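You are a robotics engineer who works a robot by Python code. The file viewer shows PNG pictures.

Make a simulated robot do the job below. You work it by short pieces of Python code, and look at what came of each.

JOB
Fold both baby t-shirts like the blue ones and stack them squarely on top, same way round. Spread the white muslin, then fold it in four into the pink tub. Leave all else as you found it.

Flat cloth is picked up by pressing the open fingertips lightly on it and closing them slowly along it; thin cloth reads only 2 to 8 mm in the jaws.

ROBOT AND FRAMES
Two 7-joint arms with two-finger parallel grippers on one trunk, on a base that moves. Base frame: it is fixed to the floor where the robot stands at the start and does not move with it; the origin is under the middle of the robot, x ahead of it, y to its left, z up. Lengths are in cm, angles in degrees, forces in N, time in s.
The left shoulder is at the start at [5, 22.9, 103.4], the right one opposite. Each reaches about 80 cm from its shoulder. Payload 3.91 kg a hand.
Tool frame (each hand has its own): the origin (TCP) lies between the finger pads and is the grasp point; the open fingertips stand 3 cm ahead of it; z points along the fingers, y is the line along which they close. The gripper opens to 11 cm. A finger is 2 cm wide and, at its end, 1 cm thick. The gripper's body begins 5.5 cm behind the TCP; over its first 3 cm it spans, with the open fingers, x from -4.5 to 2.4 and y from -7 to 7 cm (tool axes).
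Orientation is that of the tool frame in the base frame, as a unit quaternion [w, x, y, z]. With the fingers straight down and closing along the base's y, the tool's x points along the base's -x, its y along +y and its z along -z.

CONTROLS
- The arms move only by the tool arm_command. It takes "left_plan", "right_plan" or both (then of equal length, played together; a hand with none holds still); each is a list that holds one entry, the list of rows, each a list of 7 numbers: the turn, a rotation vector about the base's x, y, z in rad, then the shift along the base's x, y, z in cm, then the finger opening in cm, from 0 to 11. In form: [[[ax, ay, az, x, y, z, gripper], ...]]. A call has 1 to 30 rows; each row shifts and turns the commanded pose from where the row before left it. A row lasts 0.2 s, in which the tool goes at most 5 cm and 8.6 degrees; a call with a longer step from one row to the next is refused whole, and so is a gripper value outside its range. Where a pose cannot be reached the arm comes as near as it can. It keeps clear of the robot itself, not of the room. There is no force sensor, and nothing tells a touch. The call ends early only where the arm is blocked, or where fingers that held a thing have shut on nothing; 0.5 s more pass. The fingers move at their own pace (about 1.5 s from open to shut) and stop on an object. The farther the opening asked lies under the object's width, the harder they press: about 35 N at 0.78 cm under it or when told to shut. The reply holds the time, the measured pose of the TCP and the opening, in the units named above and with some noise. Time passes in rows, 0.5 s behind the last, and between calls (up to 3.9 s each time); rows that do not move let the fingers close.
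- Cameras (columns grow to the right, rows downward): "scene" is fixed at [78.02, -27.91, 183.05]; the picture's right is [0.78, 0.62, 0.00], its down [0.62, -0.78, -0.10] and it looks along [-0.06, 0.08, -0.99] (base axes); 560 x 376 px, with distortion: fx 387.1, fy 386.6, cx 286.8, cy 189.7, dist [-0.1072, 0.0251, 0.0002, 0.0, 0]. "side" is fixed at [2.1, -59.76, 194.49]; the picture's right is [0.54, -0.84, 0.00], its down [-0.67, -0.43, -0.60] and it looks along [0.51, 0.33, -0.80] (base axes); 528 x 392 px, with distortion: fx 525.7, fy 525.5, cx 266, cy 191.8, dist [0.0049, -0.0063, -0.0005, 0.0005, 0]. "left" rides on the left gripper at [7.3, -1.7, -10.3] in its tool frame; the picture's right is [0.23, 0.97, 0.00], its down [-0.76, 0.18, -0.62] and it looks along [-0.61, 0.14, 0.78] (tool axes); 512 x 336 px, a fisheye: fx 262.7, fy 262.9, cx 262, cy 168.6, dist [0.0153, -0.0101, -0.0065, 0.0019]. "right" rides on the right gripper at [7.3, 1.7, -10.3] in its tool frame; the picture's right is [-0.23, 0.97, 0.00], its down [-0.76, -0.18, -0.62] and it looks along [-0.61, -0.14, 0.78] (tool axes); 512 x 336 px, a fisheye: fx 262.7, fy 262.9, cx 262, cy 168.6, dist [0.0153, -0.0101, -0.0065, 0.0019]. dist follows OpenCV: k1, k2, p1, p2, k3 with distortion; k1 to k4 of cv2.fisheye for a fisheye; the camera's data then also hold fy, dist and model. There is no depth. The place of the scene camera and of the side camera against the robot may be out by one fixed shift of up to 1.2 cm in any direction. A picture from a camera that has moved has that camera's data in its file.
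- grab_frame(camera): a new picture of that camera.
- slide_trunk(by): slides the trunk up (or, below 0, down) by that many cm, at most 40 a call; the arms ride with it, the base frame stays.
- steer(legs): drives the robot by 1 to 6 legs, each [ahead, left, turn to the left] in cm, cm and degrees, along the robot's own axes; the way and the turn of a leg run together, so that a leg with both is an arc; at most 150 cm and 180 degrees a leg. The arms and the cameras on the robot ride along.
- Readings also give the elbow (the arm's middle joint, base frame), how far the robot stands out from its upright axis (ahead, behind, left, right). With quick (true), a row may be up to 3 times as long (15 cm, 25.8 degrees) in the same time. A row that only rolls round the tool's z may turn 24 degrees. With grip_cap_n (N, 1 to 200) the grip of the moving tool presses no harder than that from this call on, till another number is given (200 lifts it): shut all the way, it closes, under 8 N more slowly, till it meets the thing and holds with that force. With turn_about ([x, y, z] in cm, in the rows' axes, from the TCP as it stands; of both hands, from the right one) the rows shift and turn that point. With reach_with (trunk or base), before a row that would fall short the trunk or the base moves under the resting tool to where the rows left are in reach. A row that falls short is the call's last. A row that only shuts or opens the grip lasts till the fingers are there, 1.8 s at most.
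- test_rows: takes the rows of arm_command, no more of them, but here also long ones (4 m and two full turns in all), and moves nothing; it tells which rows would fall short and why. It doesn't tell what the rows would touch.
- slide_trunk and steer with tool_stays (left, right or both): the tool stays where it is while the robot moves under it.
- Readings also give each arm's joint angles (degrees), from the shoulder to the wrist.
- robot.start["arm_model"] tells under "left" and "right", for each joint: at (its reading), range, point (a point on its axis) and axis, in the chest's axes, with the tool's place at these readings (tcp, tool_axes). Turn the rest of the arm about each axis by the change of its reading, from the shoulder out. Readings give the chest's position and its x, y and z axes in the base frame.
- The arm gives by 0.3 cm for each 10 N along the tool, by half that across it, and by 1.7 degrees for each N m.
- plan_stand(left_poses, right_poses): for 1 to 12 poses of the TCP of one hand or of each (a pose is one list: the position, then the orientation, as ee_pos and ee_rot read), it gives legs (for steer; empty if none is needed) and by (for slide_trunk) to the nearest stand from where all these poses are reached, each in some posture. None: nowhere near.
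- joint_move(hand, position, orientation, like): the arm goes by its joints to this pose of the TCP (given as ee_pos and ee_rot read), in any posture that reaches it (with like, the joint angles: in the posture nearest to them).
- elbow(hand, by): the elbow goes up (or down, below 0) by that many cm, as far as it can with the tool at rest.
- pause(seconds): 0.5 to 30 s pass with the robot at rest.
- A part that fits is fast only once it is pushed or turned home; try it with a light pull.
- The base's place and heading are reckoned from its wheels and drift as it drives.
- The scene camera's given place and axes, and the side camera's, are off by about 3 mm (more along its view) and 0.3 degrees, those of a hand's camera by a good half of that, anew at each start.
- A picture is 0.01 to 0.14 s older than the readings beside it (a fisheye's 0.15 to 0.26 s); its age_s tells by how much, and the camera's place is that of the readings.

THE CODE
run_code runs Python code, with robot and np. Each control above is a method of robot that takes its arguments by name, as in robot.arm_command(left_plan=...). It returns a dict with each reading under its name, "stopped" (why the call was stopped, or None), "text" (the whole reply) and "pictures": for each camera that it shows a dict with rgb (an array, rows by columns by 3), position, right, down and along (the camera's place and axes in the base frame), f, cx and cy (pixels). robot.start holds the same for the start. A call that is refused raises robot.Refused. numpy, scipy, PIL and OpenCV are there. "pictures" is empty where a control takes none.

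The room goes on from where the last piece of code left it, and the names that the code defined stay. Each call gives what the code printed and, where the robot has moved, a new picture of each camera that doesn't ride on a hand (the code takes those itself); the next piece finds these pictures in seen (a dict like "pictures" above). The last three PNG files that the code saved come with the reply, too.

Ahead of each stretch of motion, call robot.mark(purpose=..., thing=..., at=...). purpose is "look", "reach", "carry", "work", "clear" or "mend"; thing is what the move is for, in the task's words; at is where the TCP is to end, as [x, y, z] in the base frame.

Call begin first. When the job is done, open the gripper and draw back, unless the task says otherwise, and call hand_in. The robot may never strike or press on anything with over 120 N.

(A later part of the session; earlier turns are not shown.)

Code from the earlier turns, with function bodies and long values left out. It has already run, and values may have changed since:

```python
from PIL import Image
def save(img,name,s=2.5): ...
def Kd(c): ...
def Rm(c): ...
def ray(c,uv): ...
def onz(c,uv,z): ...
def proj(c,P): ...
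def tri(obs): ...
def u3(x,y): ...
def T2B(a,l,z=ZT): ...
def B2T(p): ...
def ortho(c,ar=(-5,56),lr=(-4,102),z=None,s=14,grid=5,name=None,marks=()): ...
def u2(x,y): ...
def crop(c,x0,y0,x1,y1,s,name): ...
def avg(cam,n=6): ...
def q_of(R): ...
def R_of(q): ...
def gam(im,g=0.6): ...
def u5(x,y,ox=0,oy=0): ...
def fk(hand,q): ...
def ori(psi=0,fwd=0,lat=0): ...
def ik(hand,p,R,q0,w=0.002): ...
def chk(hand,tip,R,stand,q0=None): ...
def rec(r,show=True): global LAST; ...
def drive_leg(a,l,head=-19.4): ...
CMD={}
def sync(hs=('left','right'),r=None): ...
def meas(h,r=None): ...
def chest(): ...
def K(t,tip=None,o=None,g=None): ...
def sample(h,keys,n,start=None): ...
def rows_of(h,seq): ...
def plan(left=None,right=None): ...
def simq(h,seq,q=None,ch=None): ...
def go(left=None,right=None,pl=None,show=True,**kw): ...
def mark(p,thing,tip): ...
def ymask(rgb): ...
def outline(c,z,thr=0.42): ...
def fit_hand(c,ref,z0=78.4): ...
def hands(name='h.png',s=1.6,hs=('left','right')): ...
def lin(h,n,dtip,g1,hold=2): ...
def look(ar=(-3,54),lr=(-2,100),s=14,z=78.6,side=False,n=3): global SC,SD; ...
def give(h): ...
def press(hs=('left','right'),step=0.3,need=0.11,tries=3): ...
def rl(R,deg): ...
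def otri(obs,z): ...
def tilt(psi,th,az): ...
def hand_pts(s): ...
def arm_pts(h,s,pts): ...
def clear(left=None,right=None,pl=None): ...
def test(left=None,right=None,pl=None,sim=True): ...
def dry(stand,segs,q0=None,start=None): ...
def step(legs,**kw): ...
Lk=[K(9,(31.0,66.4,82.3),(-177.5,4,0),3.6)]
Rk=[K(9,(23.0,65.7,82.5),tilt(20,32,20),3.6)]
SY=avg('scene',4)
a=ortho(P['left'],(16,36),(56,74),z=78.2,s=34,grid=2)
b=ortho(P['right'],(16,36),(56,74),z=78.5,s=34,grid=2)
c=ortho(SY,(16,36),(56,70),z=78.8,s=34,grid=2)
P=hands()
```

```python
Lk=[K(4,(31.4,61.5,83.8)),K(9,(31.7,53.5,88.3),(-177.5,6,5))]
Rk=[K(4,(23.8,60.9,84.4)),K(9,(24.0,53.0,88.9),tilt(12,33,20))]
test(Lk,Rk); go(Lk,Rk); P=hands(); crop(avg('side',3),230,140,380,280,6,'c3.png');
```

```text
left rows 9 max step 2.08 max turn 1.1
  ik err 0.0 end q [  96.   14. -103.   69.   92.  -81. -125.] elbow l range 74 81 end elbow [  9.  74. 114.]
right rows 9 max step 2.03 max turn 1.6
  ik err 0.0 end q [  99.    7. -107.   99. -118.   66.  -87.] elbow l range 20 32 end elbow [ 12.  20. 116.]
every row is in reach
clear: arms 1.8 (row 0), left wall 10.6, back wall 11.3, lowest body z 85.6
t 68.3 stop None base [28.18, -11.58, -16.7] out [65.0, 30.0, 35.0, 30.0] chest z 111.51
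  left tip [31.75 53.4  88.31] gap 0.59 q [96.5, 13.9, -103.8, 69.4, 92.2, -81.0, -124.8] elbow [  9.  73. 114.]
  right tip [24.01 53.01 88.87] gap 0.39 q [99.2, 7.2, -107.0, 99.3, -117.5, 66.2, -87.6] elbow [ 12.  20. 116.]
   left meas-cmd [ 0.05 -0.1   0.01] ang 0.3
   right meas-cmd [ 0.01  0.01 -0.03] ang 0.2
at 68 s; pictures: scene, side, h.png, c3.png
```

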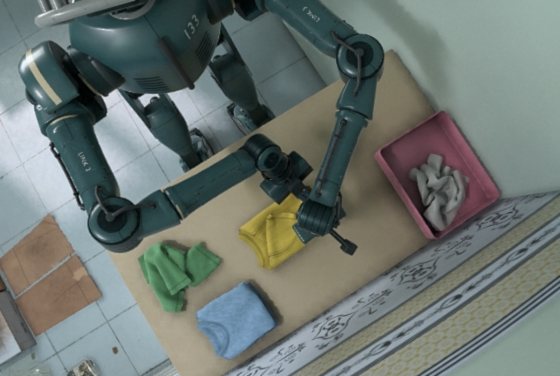

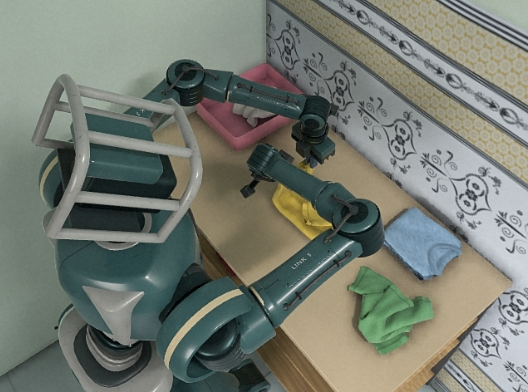

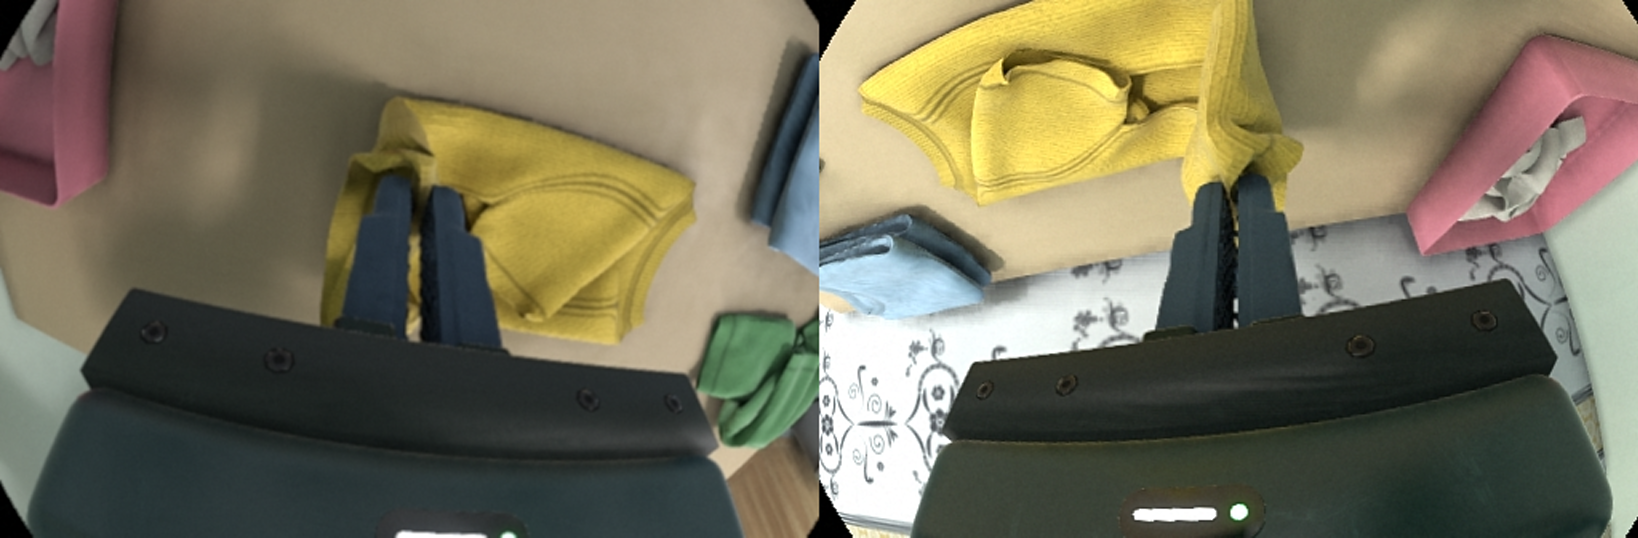

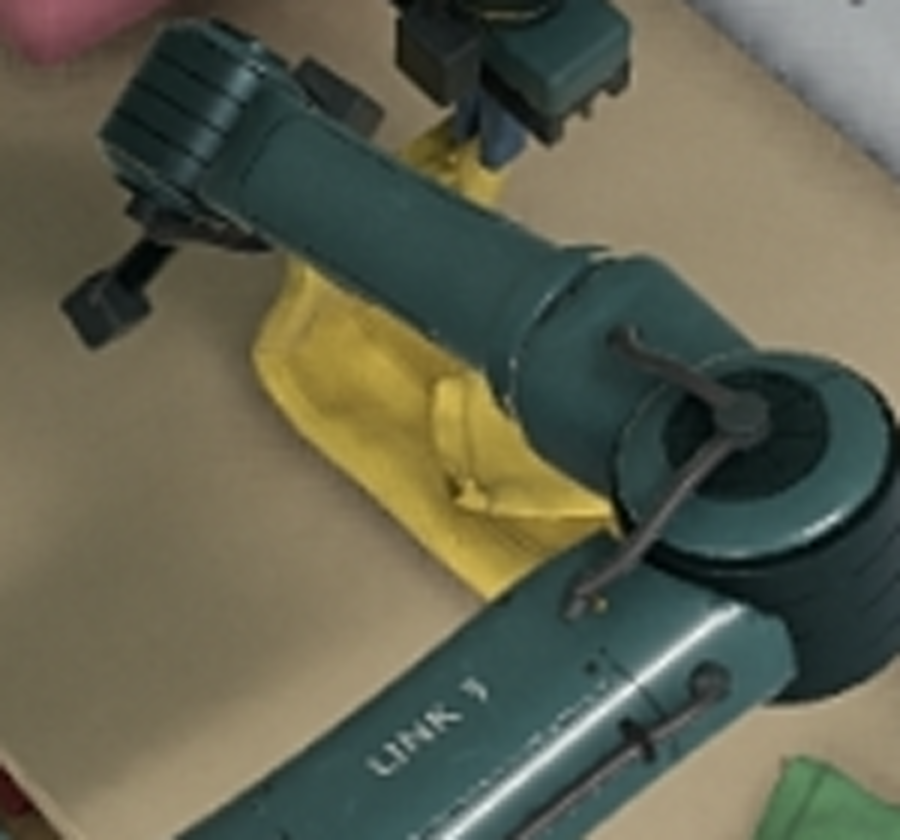

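```python
Lk=[K(4,(32.1,45.5,86.4),(-177.5,8,9)),K(9,(32.4,39.8,81.7),(-177.5,10,14))]
Rk=[K(4,(24.4,45.0,87.0),(6,33,18)),K(9,(24.7,39.3,82.3),(0,35,25))]
test(Lk,Rk); go(Lk,Rk); P=hands(); look((5,45),(22,72),s=18)
a=ortho(P['left'],(16,40),(28,56),z=78.6,s=28,grid=2); b=ortho(P['right'],(16,40),(28,56),z=78.9,s=28,grid=2); Image.fromarray(np.hstack([a,b])).save('o2.png')
```

```text
left rows 9 max step 2.39 max turn 1.1
  ik err 0.0 end q [  86.  -20. -110.   33.   87.  -82. -125.] elbow l range 56 71 end elbow [  8.  56. 109.]
right rows 9 max step 2.4 max turn 2.1
  ik err 0.0 end q [  88.   39. -112.  116. -142.   49.  -76.] elbow l range 4 17 end elbow [  7.   4. 110.]
every row is in reach
clear: arms 2.2 (row 0), left wall 20.8, back wall 11.5, lowest body z 85.9
t 71.2 stop None base [28.18, -11.58, -16.7] out [64.0, 30.0, 30.0, 47.0] chest z 111.47
  left tip [32.43 39.75 81.68] gap 0.58 q [86.2, -19.5, -109.2, 33.6, 86.4, -81.8, -124.7] elbow [  8.  56. 109.]
  right tip [24.75 39.32 82.32] gap 0.39 q [87.7, 38.9, -111.7, 116.1, -142.3, 48.6, -76.6] elbow [  7.   4. 110.]
   left meas-cmd [ 0.03 -0.05 -0.02] ang 0.2
   right meas-cmd [0.05 0.02 0.02] ang 0.2
at 71 s; pictures: scene, side, h.png, o1.png, o2.png
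```

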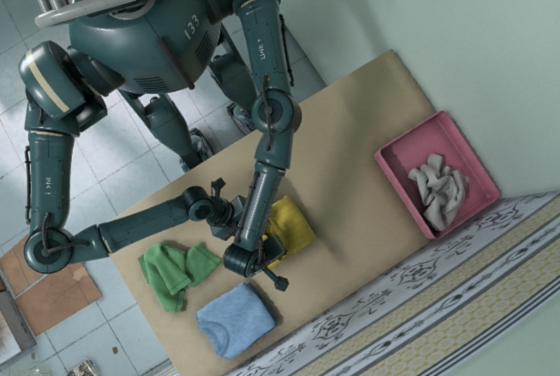

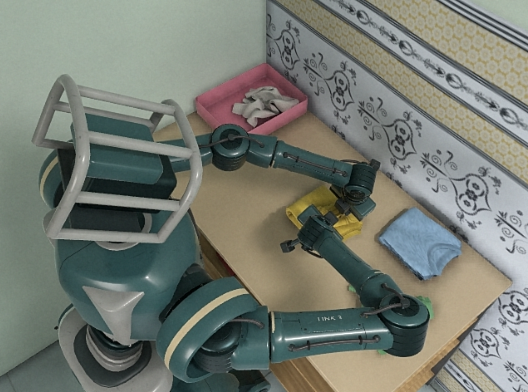

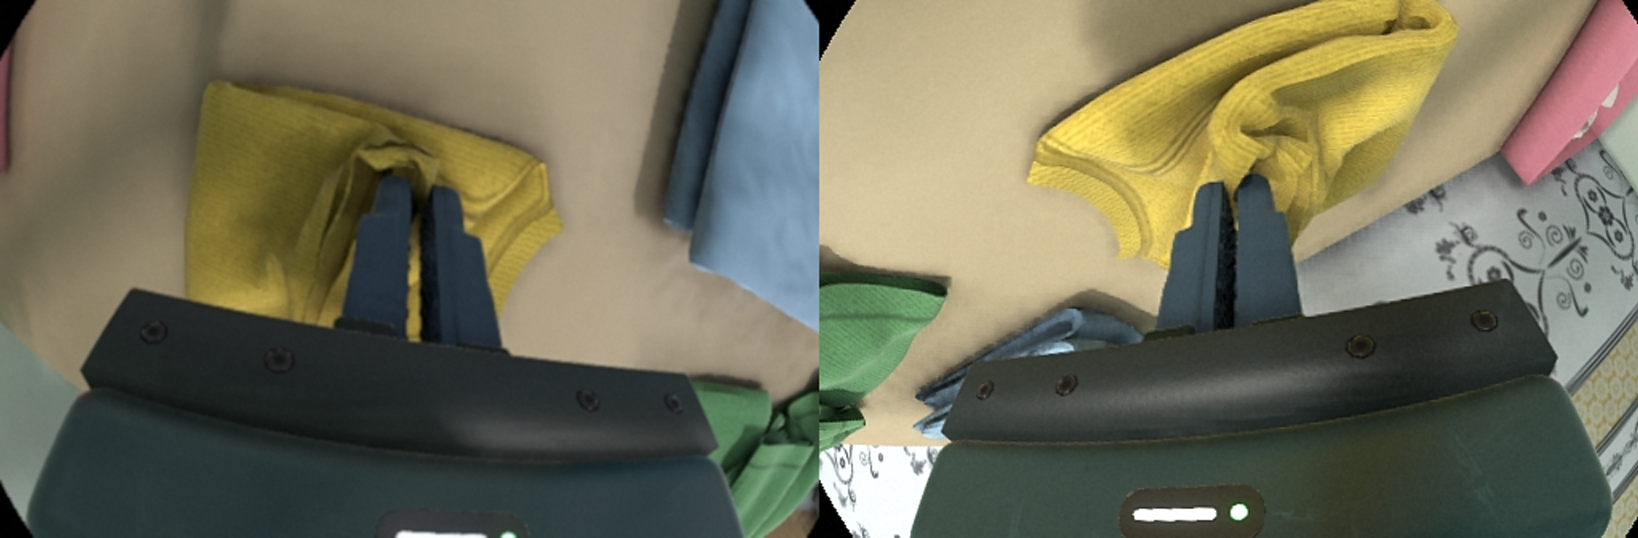

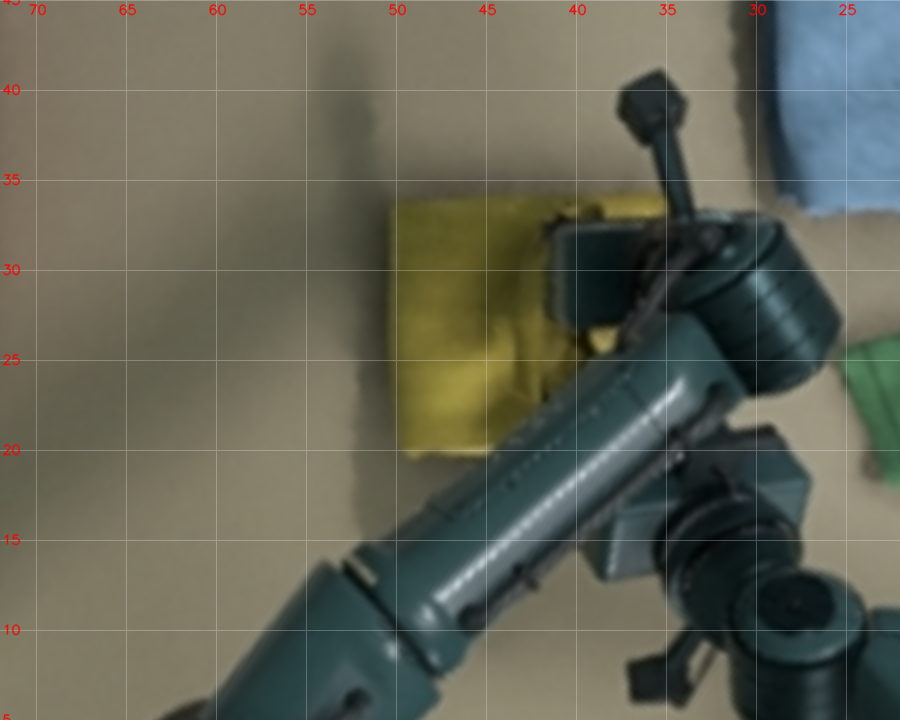

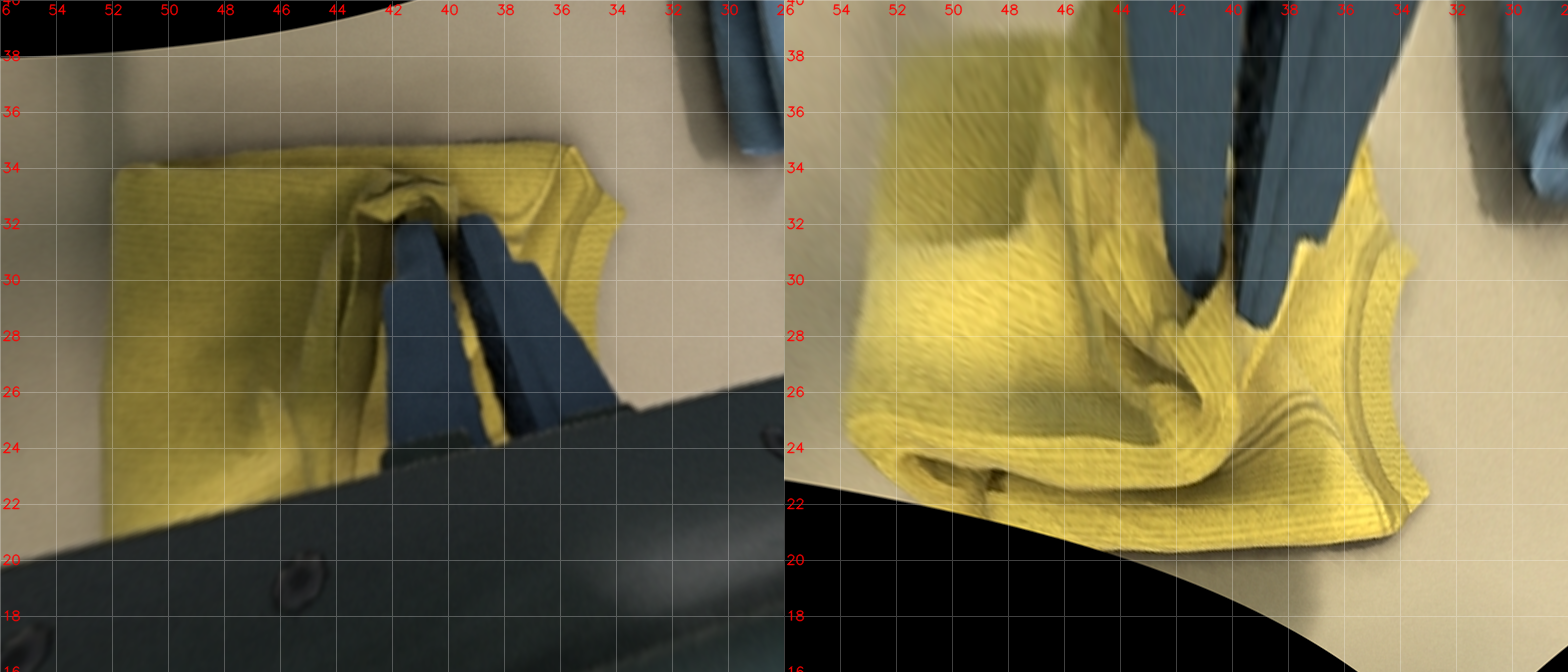

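```python
Lk=[K(3,(32.4,39.2,81.4),(-177.5,10,12),1.8),K(7,(32.2,39.6,82.0),(-177.5,10,2),6.5)]
Rk=[K(3,(24.7,38.7,82.0),(0,35,21),1.8),K(7,(24.4,39.2,82.6),(2,35,5),6.5)]
test(Lk,Rk); go(Lk,Rk); P=hands()
a=ortho(P['left'],(16,40),(28,56),z=79.2,s=28,grid=2); b=ortho(P['right'],(16,40),(28,56),z=79.5,s=28,grid=2); Image.fromarray(np.hstack([a,b])).save('o2.png')
```

```text
left rows 7 max step 0.44 max turn 2.5
  ik err 0.0 end q [  88.   -8. -105.   50.   88.  -74. -120.] elbow l range 56 62 end elbow [ 10.  62. 110.]
right rows 7 max step 0.52 max turn 3.7
  ik err 0.0 end q [  92.   27. -114.  114. -135.   69.  -77.] elbow l range 4 10 end elbow [ 10.  10. 112.]
every row is in reach
clear: arms 2.7 (row 0), left wall 28.3, back wall 11.8, lowest body z 85.9
t 73.1 stop None base [28.17, -11.58, -16.7] out [64.0, 30.0, 30.0, 42.0] chest z 111.54
  left tip [32.25 39.47 81.97] gap 6.54 q [87.4, -8.4, -104.3, 49.3, 87.3, -74.0, -120.6] elbow [ 10.  61. 110.]
  right tip [24.44 39.16 82.6 ] gap 6.54 q [92.9, 26.6, -114.5, 114.0, -135.5, 68.1, -76.8] elbow [ 10.  10. 112.]
   left meas-cmd [ 0.05 -0.13 -0.03] ang 0.4
   right meas-cmd [ 0.04 -0.04 -0.  ] ang 0.3
at 73 s; pictures: scene, side, h.png, o2.png
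```

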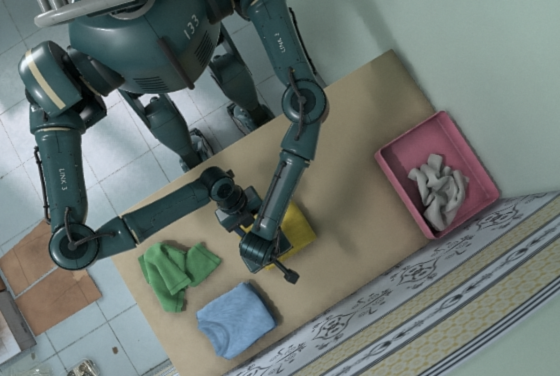

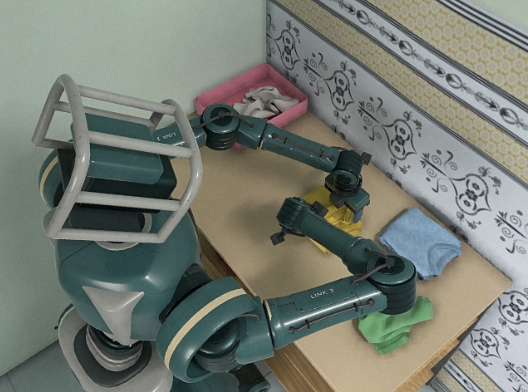

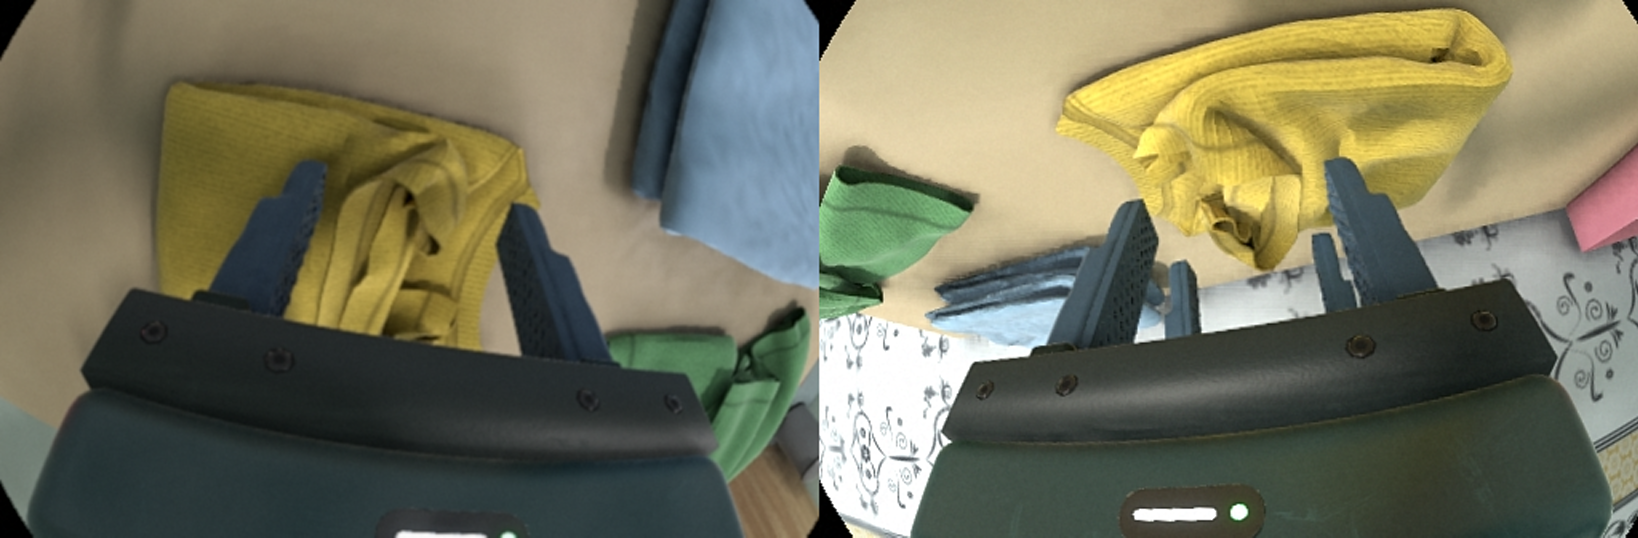

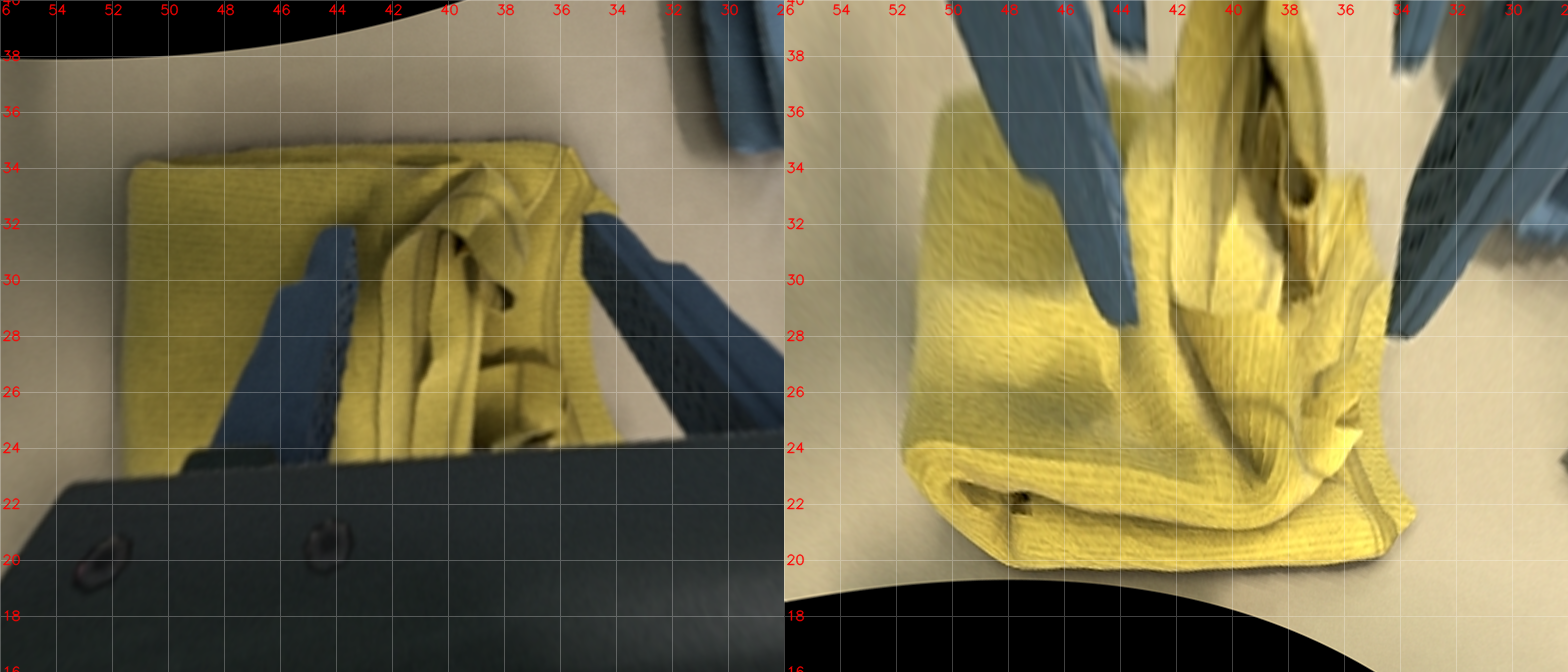

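```python
mark('work','yellow t-shirt (smooth the hem)',(30.8,33.3,79.4))
Lk=[K(3,(30.6,40.0,79.5),(-177.5,8,0)),K(10,(30.8,33.3,79.3),(-177.5,8,0),3.6),K(14,(31,33,85),(-170,8,0))]
Rk=[K(3,(23.6,39.6,80.2),(2,36,0)),K(10,(23.8,32.9,80.0),(2,36,0),3.6),K(14,(22,31,86),(-10,33,0))]
test(Lk,Rk); go(Lk,Rk); P=hands()
a=ortho(P['left'],(16,40),(28,56),z=79.2,s=28,grid=2); b=ortho(P['right'],(16,40),(28,56),z=79.5,s=28,grid=2); Image.fromarray(np.hstack([a,b])).save('o2.png')
```

```text
left rows 14 max step 1.99 max turn 1.9
  ik err 0.0 end q [  88.  -20. -101.   35.   91.  -78. -117.] elbow l range 55 63 end elbow [  8.  55. 110.]
right rows 14 max step 2.23 max turn 3.1
  ik err 0.0 end q [  99.   41. -115.  126. -131.   72.  -72.] elbow l range 3 12 end elbow [  6.   3. 114.]
every row is in reach
clear: arms 2.3 (row 11), left wall 27.7, back wall 12.6, lowest body z 84.3
t 76.4 stop None base [28.17, -11.57, -16.7] out [63.0, 30.0, 30.0, 48.0] chest z 111.54
  left tip [31.06 32.93 84.97] gap 3.51 q [88.6, -20.3, -102.0, 34.9, 92.1, -77.5, -116.6] elbow [  8.  55. 110.]
  right tip [22.04 31.02 85.99] gap 3.51 q [98.8, 41.0, -114.5, 125.7, -130.4, 72.3, -72.4] elbow [  6.   3. 114.]
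   left meas-cmd [ 0.06 -0.07 -0.03] ang 0.2
   right meas-cmd [ 0.04  0.02 -0.01] ang 0.3
at 76 s; pictures: scene, side, h.png, o2.png
```

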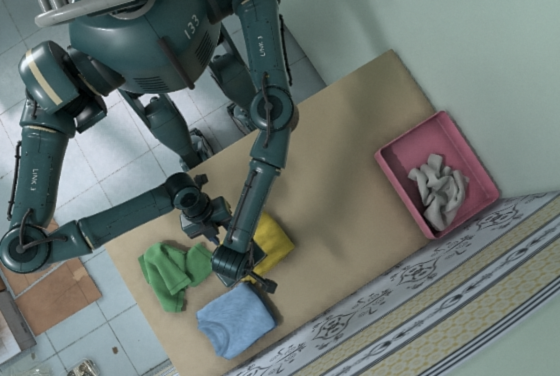

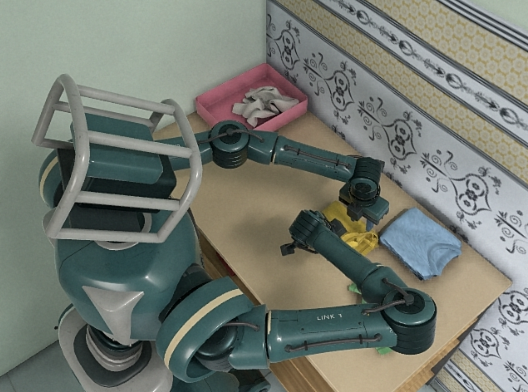

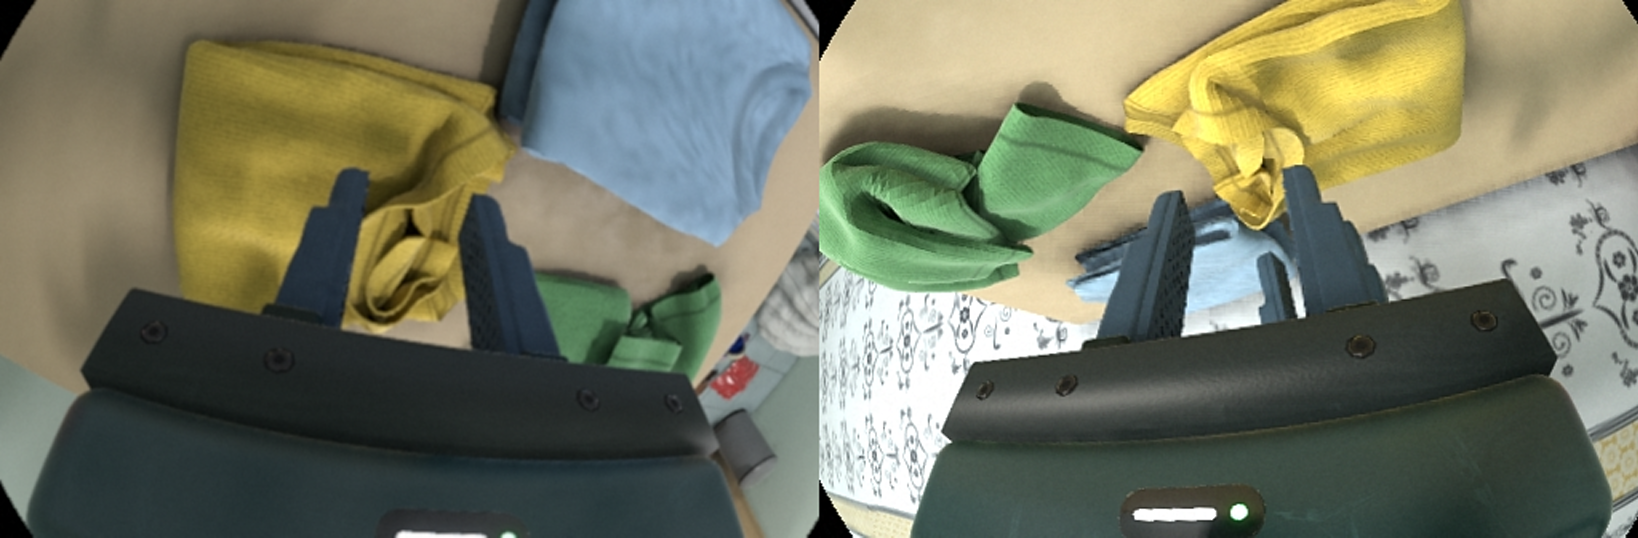

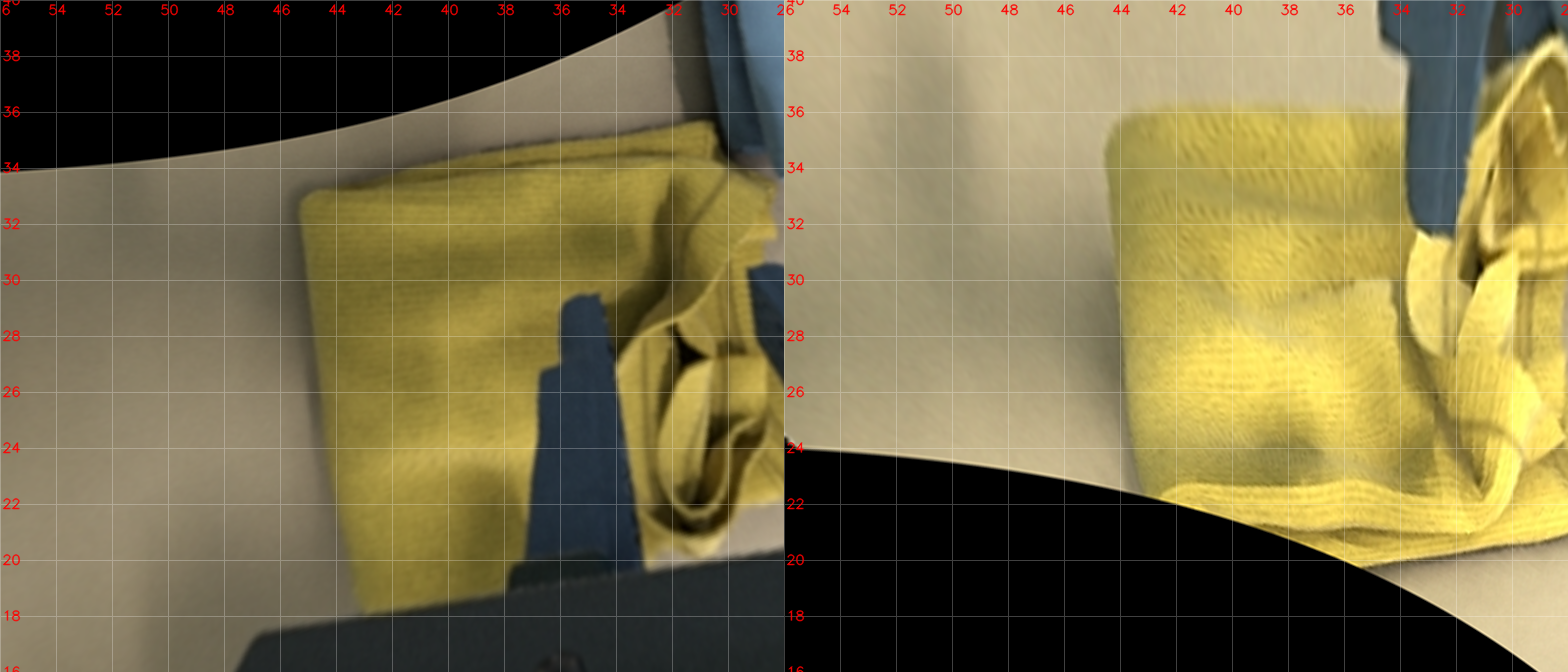

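```python
mark('clear','yellow t-shirt',(28,48,89))
Lk=[K(3,(30.5,35,88)),K(10,(28,49,89),(-125,8,-10),1.5)]
Rk=[K(10,(15,27,90),(-50,20,0),4)]
test(Lk,Rk); go(Lk,Rk); P=hands(); look((10,52),(5,55),s=20,z=79.5); crop(avg('side',4),290,180,440,320,7,'c3.png');
```

```text
left rows 10 max step 2.93 max turn 6.7
  ik err 0.0 end q [ 95.  22. -99.  85.  93. -71. -65.] elbow l range 56 78 end elbow [  8.  78. 114.]
right rows 10 max step 1.08 max turn 4.2
  ik err 0.0 end q [ 102.   54. -105.  135. -109.   80.  -44.] elbow l range -2 3 end elbow [  2.  -2. 115.]
every row is in reach
clear: arms 2.8 (row 0), left wall 14.6, back wall 13.2, lowest body z 92.0
t 78.9 stop None base [28.18, -11.58, -16.7] out [58.0, 30.0, 39.0, 53.0] chest z 111.42
  left tip [28.09 48.9  89.04] gap 1.46 q [95.2, 21.5, -99.2, 84.3, 93.4, -70.9, -64.7] elbow [  8.  77. 114.]
  right tip [15.   26.96 90.05] gap 4.11 q [100.8, 54.1, -103.4, 135.2, -109.0, 80.2, -44.0] elbow [  2.  -2. 115.]
   left meas-cmd [ 0.09 -0.1   0.04] ang 0.3
   right meas-cmd [ 0.   -0.04  0.05] ang 0.2
at 79 s; pictures: scene, side, h.png, o1.png, c3.png
```

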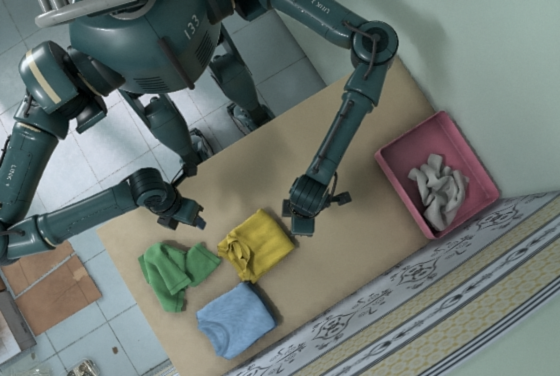

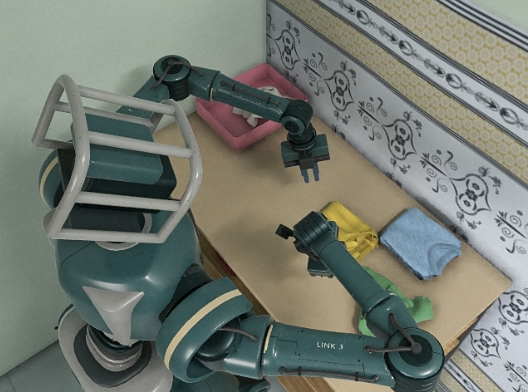

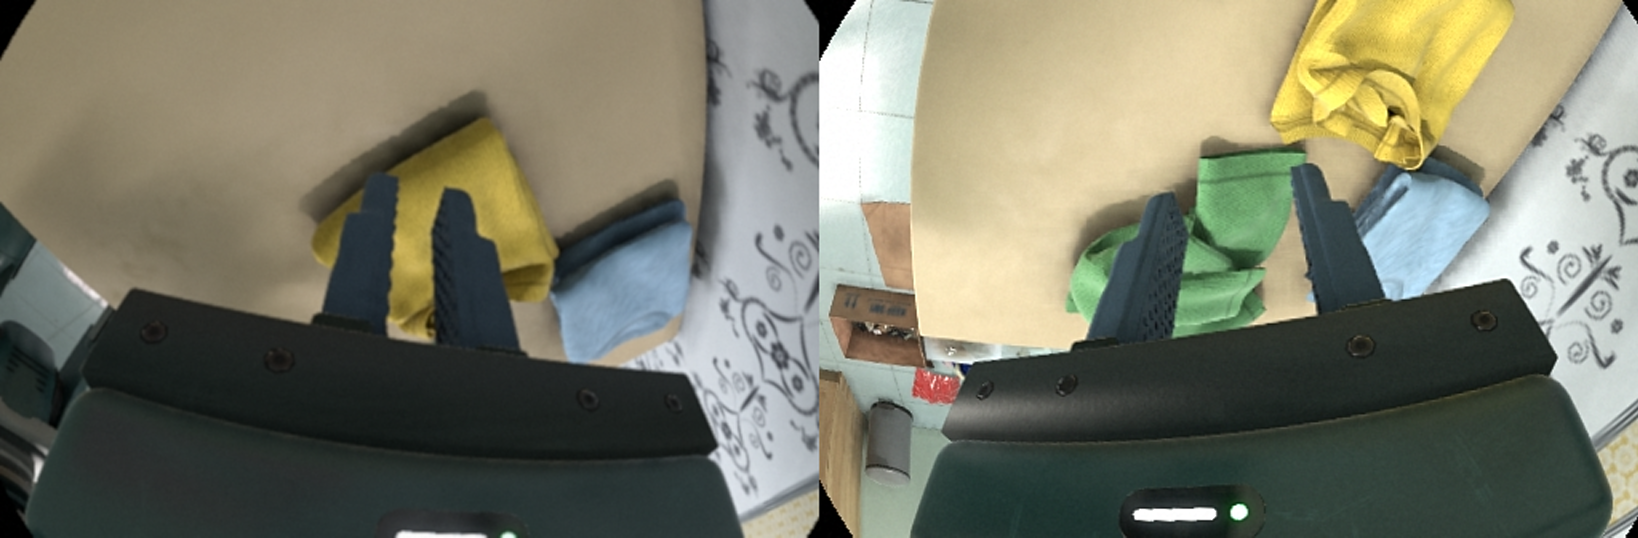

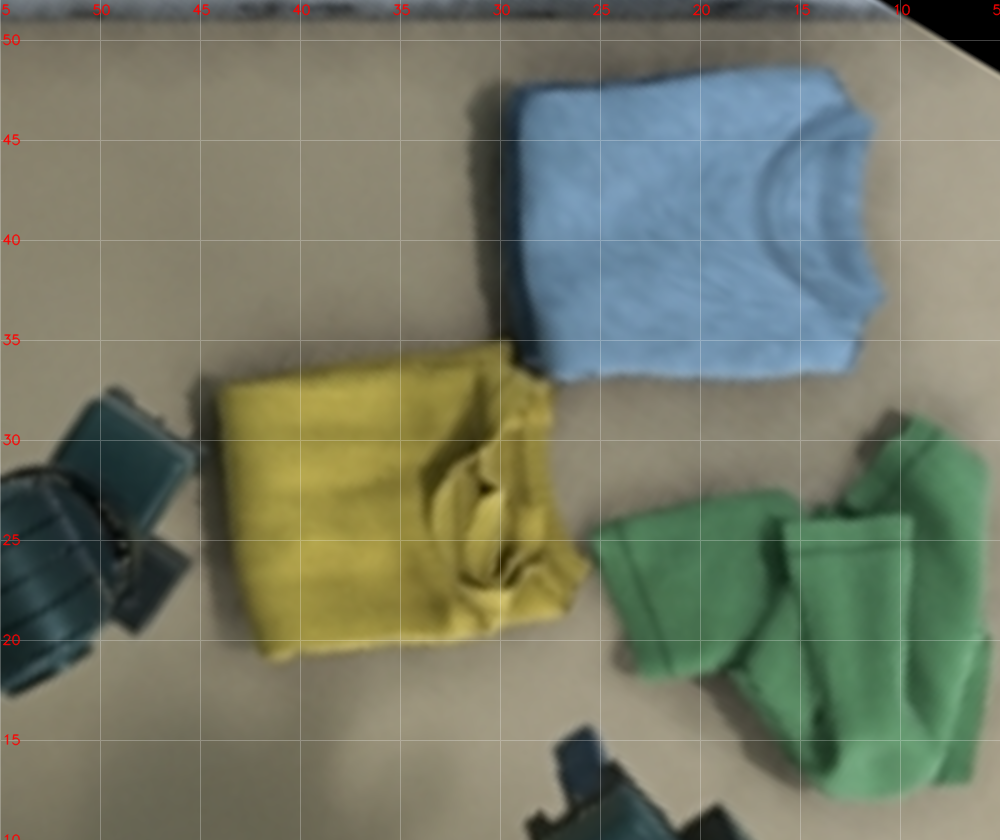

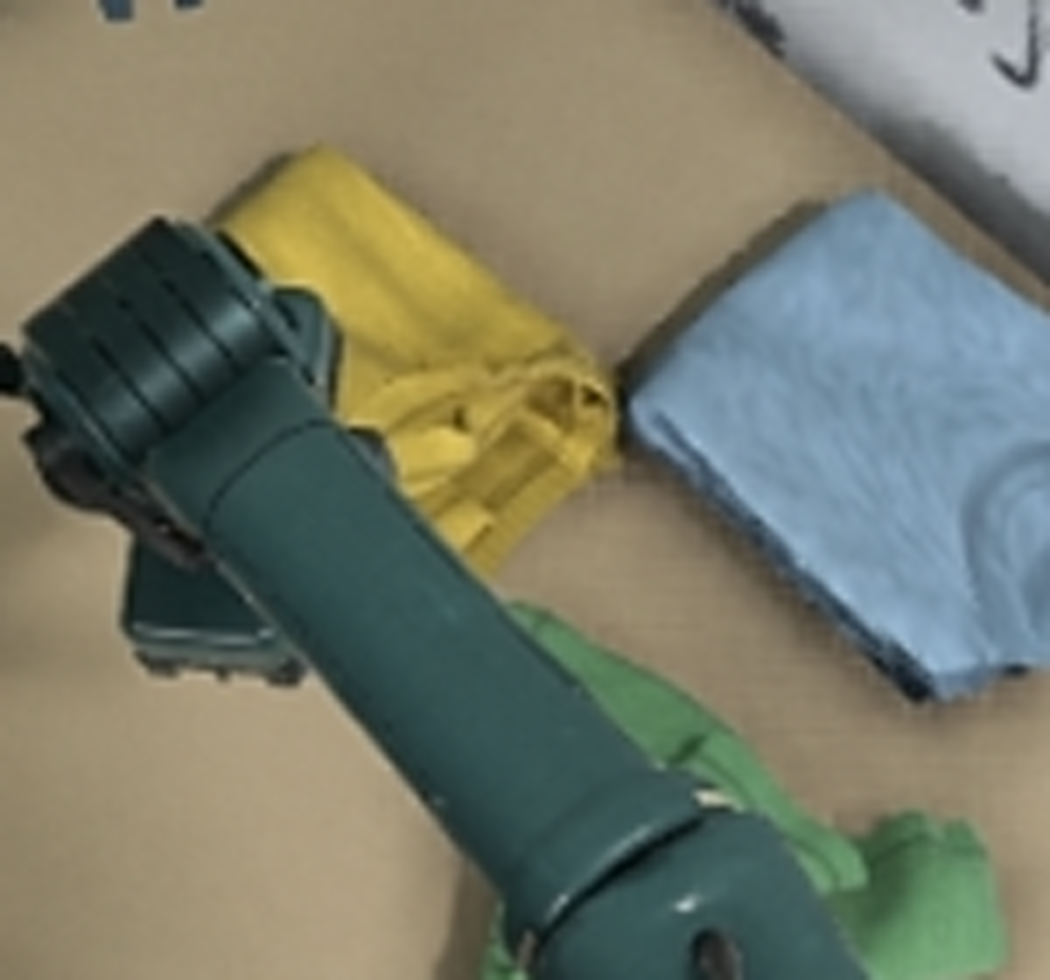

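```python
mark('mend','yellow t-shirt (hem stood up)',(25.8,31.8,80.5))
Rp=P['right']
Rk=[K(8,(25.5,32,86.5),(6,0,0),6.0)]; Lk=[K(8,(28,55,90),(-110,5,-5))]
test(Lk,Rk); go(Lk,Rk); P=hands()
SC=avg('scene',3)
a=ortho(P['right'],(16,38),(24,46),z=80.5,s=34,grid=2); b=ortho(Rp,(16,38),(24,46),z=80.5,s=34,grid=2); Image.fromarray(np.hstack([a,b])).save('o2.png'); print(B2T(P['right']['position']),B2T(Rp['position']))
crop(P['right'],170,10,350,190,6,'c1.png');
```

```text
left rows 8 max step 0.91 max turn 2.0
  ik err 0.0 end q [  98.   27. -100.   84.   96.  -77.  -56.] elbow l range 78 80 end elbow [  7.  80. 115.]
right rows 8 max step 1.99 max turn 7.4
  ik err 0.0 end q [  95.   32. -102.   90.  -86.   81. -126.] elbow l range -2 7 end elbow [  9.   7. 113.]
every row is in reach
clear: arms 10.7 (row 7), left wall 12.2, back wall 17.6, lowest body z 94.9
t 81.2 stop None base [28.18, -11.58, -16.7] out [58.0, 30.0, 42.0, 44.0] chest z 111.45
  left tip [27.99 54.94 89.99] gap 1.46 q [96.9, 26.7, -99.5, 84.4, 95.6, -77.3, -55.6] elbow [  7.  80. 115.]
  right tip [25.5  32.02 86.54] gap 6.06 q [95.2, 32.0, -102.5, 90.4, -85.3, 79.9, -126.3] elbow [  9.   7. 114.]
   left meas-cmd [-0.01 -0.06 -0.01] ang 0.1
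   right meas-cmd [-0.    0.02  0.04] ang 0.5
[18.38014734 32.76550906 99.81      ] [  7.48083377  33.54970531 101.34      ]
at 81 s; pictures: scene, side, h.png, o2.png, c1.png
```

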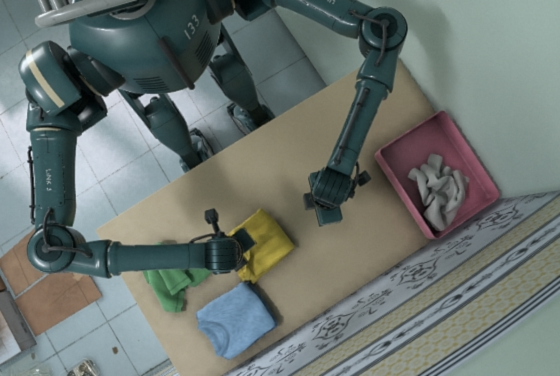

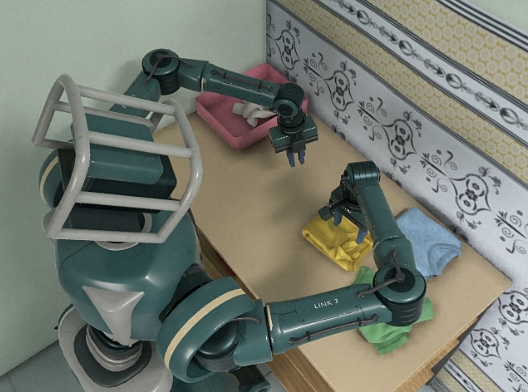

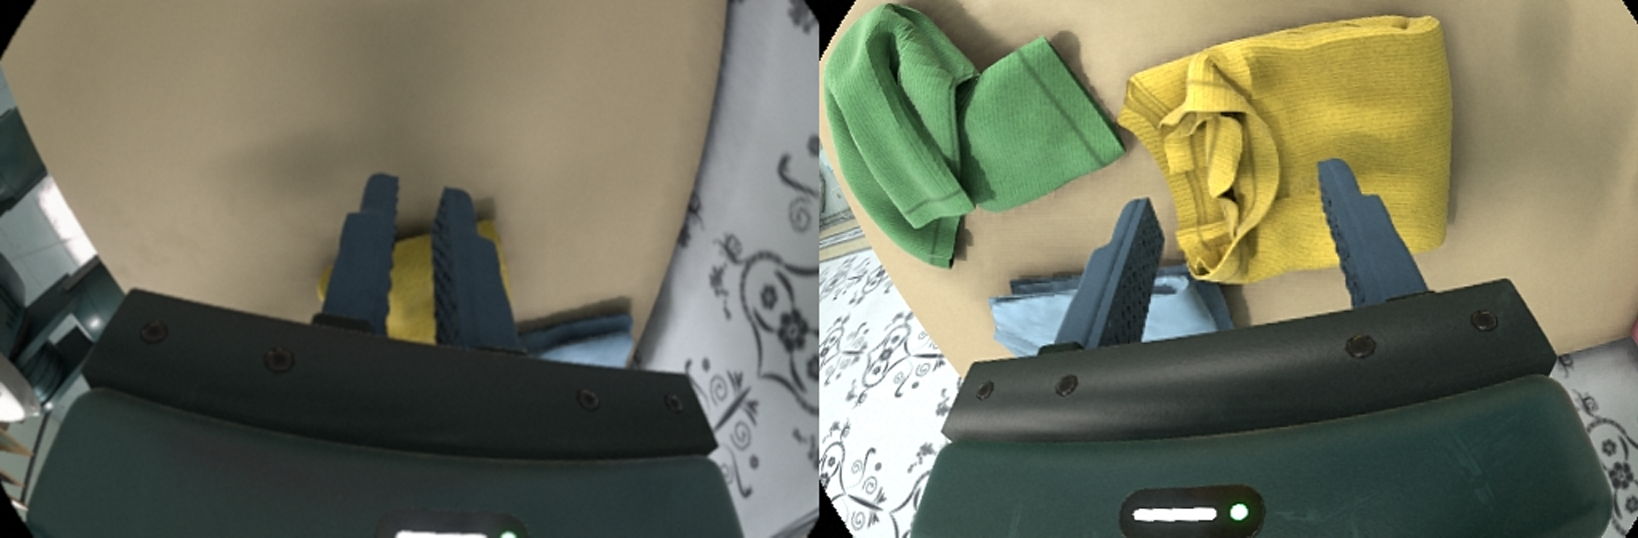

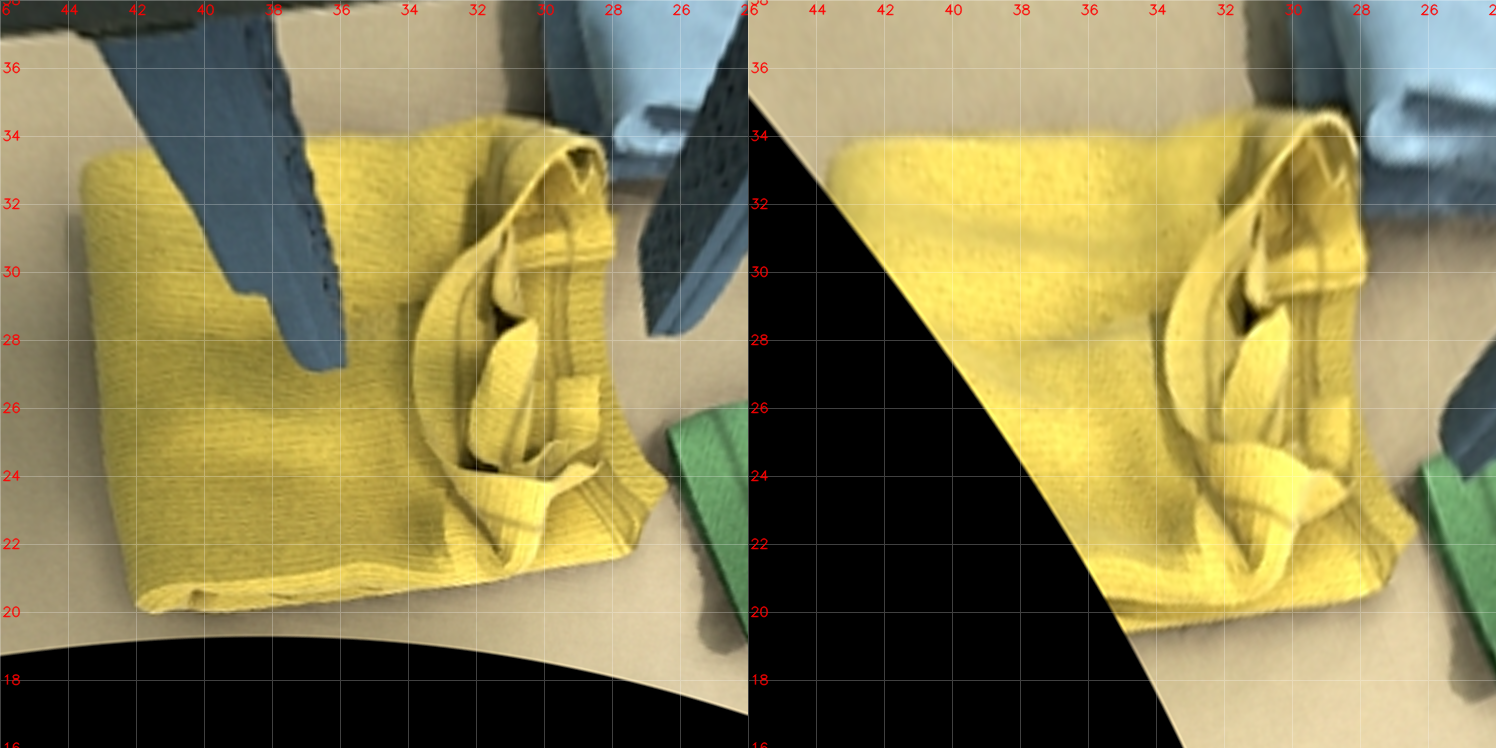

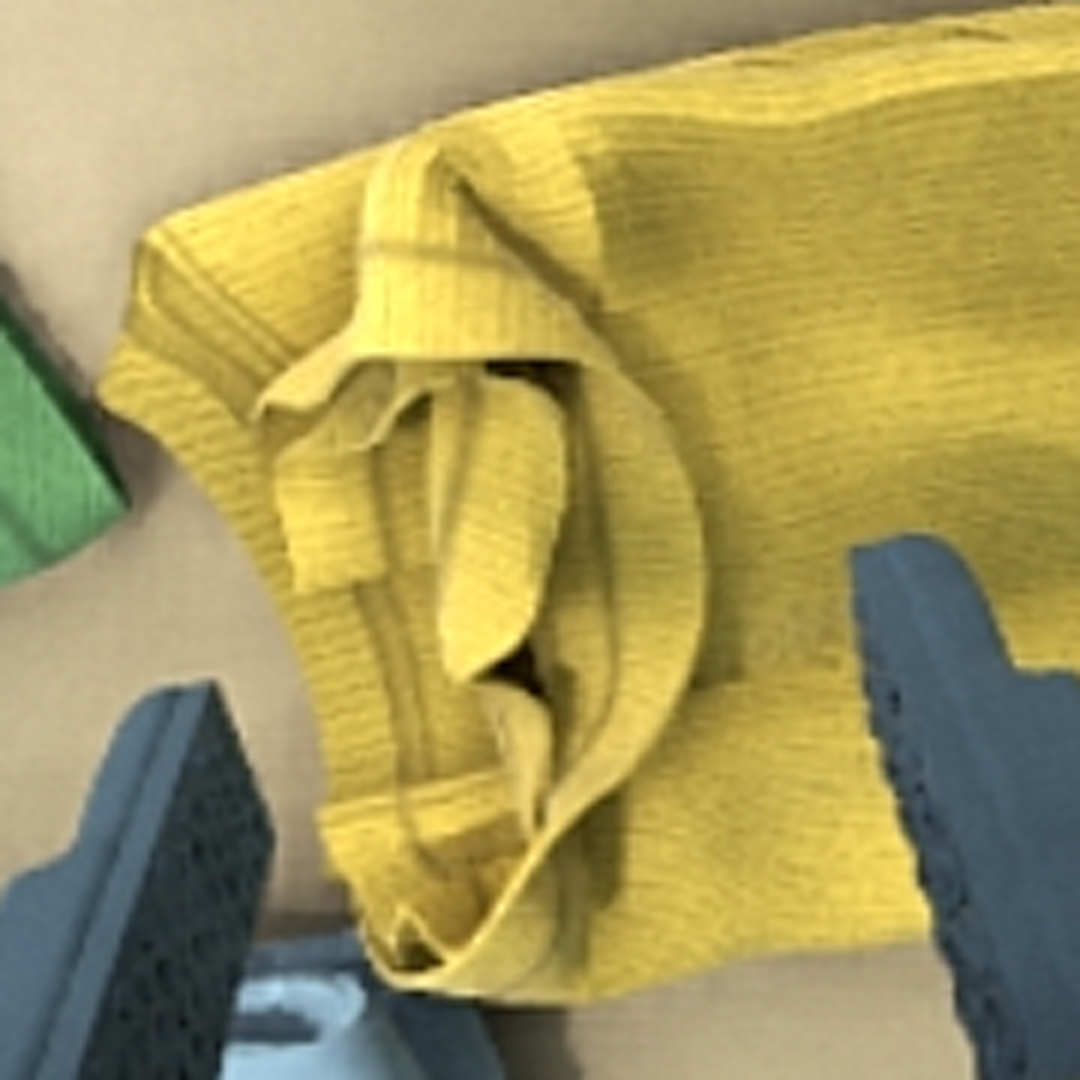

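```python
go(None,[K(7,(27.3,32.3,79.45),(7,0,0),5.2)],show=False)
go(pl={'right':lin('right',8,(0.15,-1.4,0),0,1)})
Rk=[K(4,(27.2,34,85.5)),K(10,(26.3,44.5,92.0),(6,0,0))]
Lk=[K(10,(28,66,92),(-100,5,0))]
test(Lk,Rk); go(Lk,Rk); P=hands(); crop(avg('side',4),260,150,420,320,6,'c3.png');
```

```text
t 85.3 stop None base [28.18, -11.58, -16.7] out [58.0, 30.0, 42.0, 43.0] chest z 111.49
  left tip [27.98 54.91 89.99] gap 1.46 q [97.6, 26.6, -100.6, 84.4, 96.4, -76.6, -55.6] elbow [  7.  80. 115.]
  right tip [27.49 30.9  79.49] gap 0.42 q [88.9, 29.5, -106.8, 82.5, -88.5, 72.7, -131.7] elbow [ 10.   8. 110.]
   right meas-cmd [0.04 0.   0.04] ang 0.3
left rows 10 max step 1.36 max turn 1.1
  ik err 0.0 end q [ 102.   39. -103.   87.   96.  -82.  -55.] elbow l range 80 86 end elbow [  3.  86. 116.]
right rows 10 max step 2.43 max turn 0.2
  ik err 0.0 end q [  99.   11.  -99.   74.  -79.   85. -121.] elbow l range 8 18 end elbow [ 12.  18. 116.]
every row is in reach
clear: arms 9.0 (row 9), left wall 6.6, back wall 17.5, lowest body z 89.5
t 87.8 stop None base [28.18, -11.58, -16.7] out [59.0, 30.0, 48.0, 33.0] chest z 111.51
  left tip [28.04 65.95 92.01] gap 1.46 q [101.5, 38.8, -102.6, 87.0, 95.7, -81.6, -55.3] elbow [  3.  85. 116.]
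  right tip [26.3  44.47 92.02] gap 0.42 q [98.7, 10.9, -98.5, 74.3, -79.9, 85.8, -121.2] elbow [ 12.  18. 116.]
   left meas-cmd [ 0.04 -0.05  0.01] ang 0.1
   right meas-cmd [-0.   -0.03  0.02] ang 0.1
at 88 s; pictures: scene, side, h.png, c3.png
```

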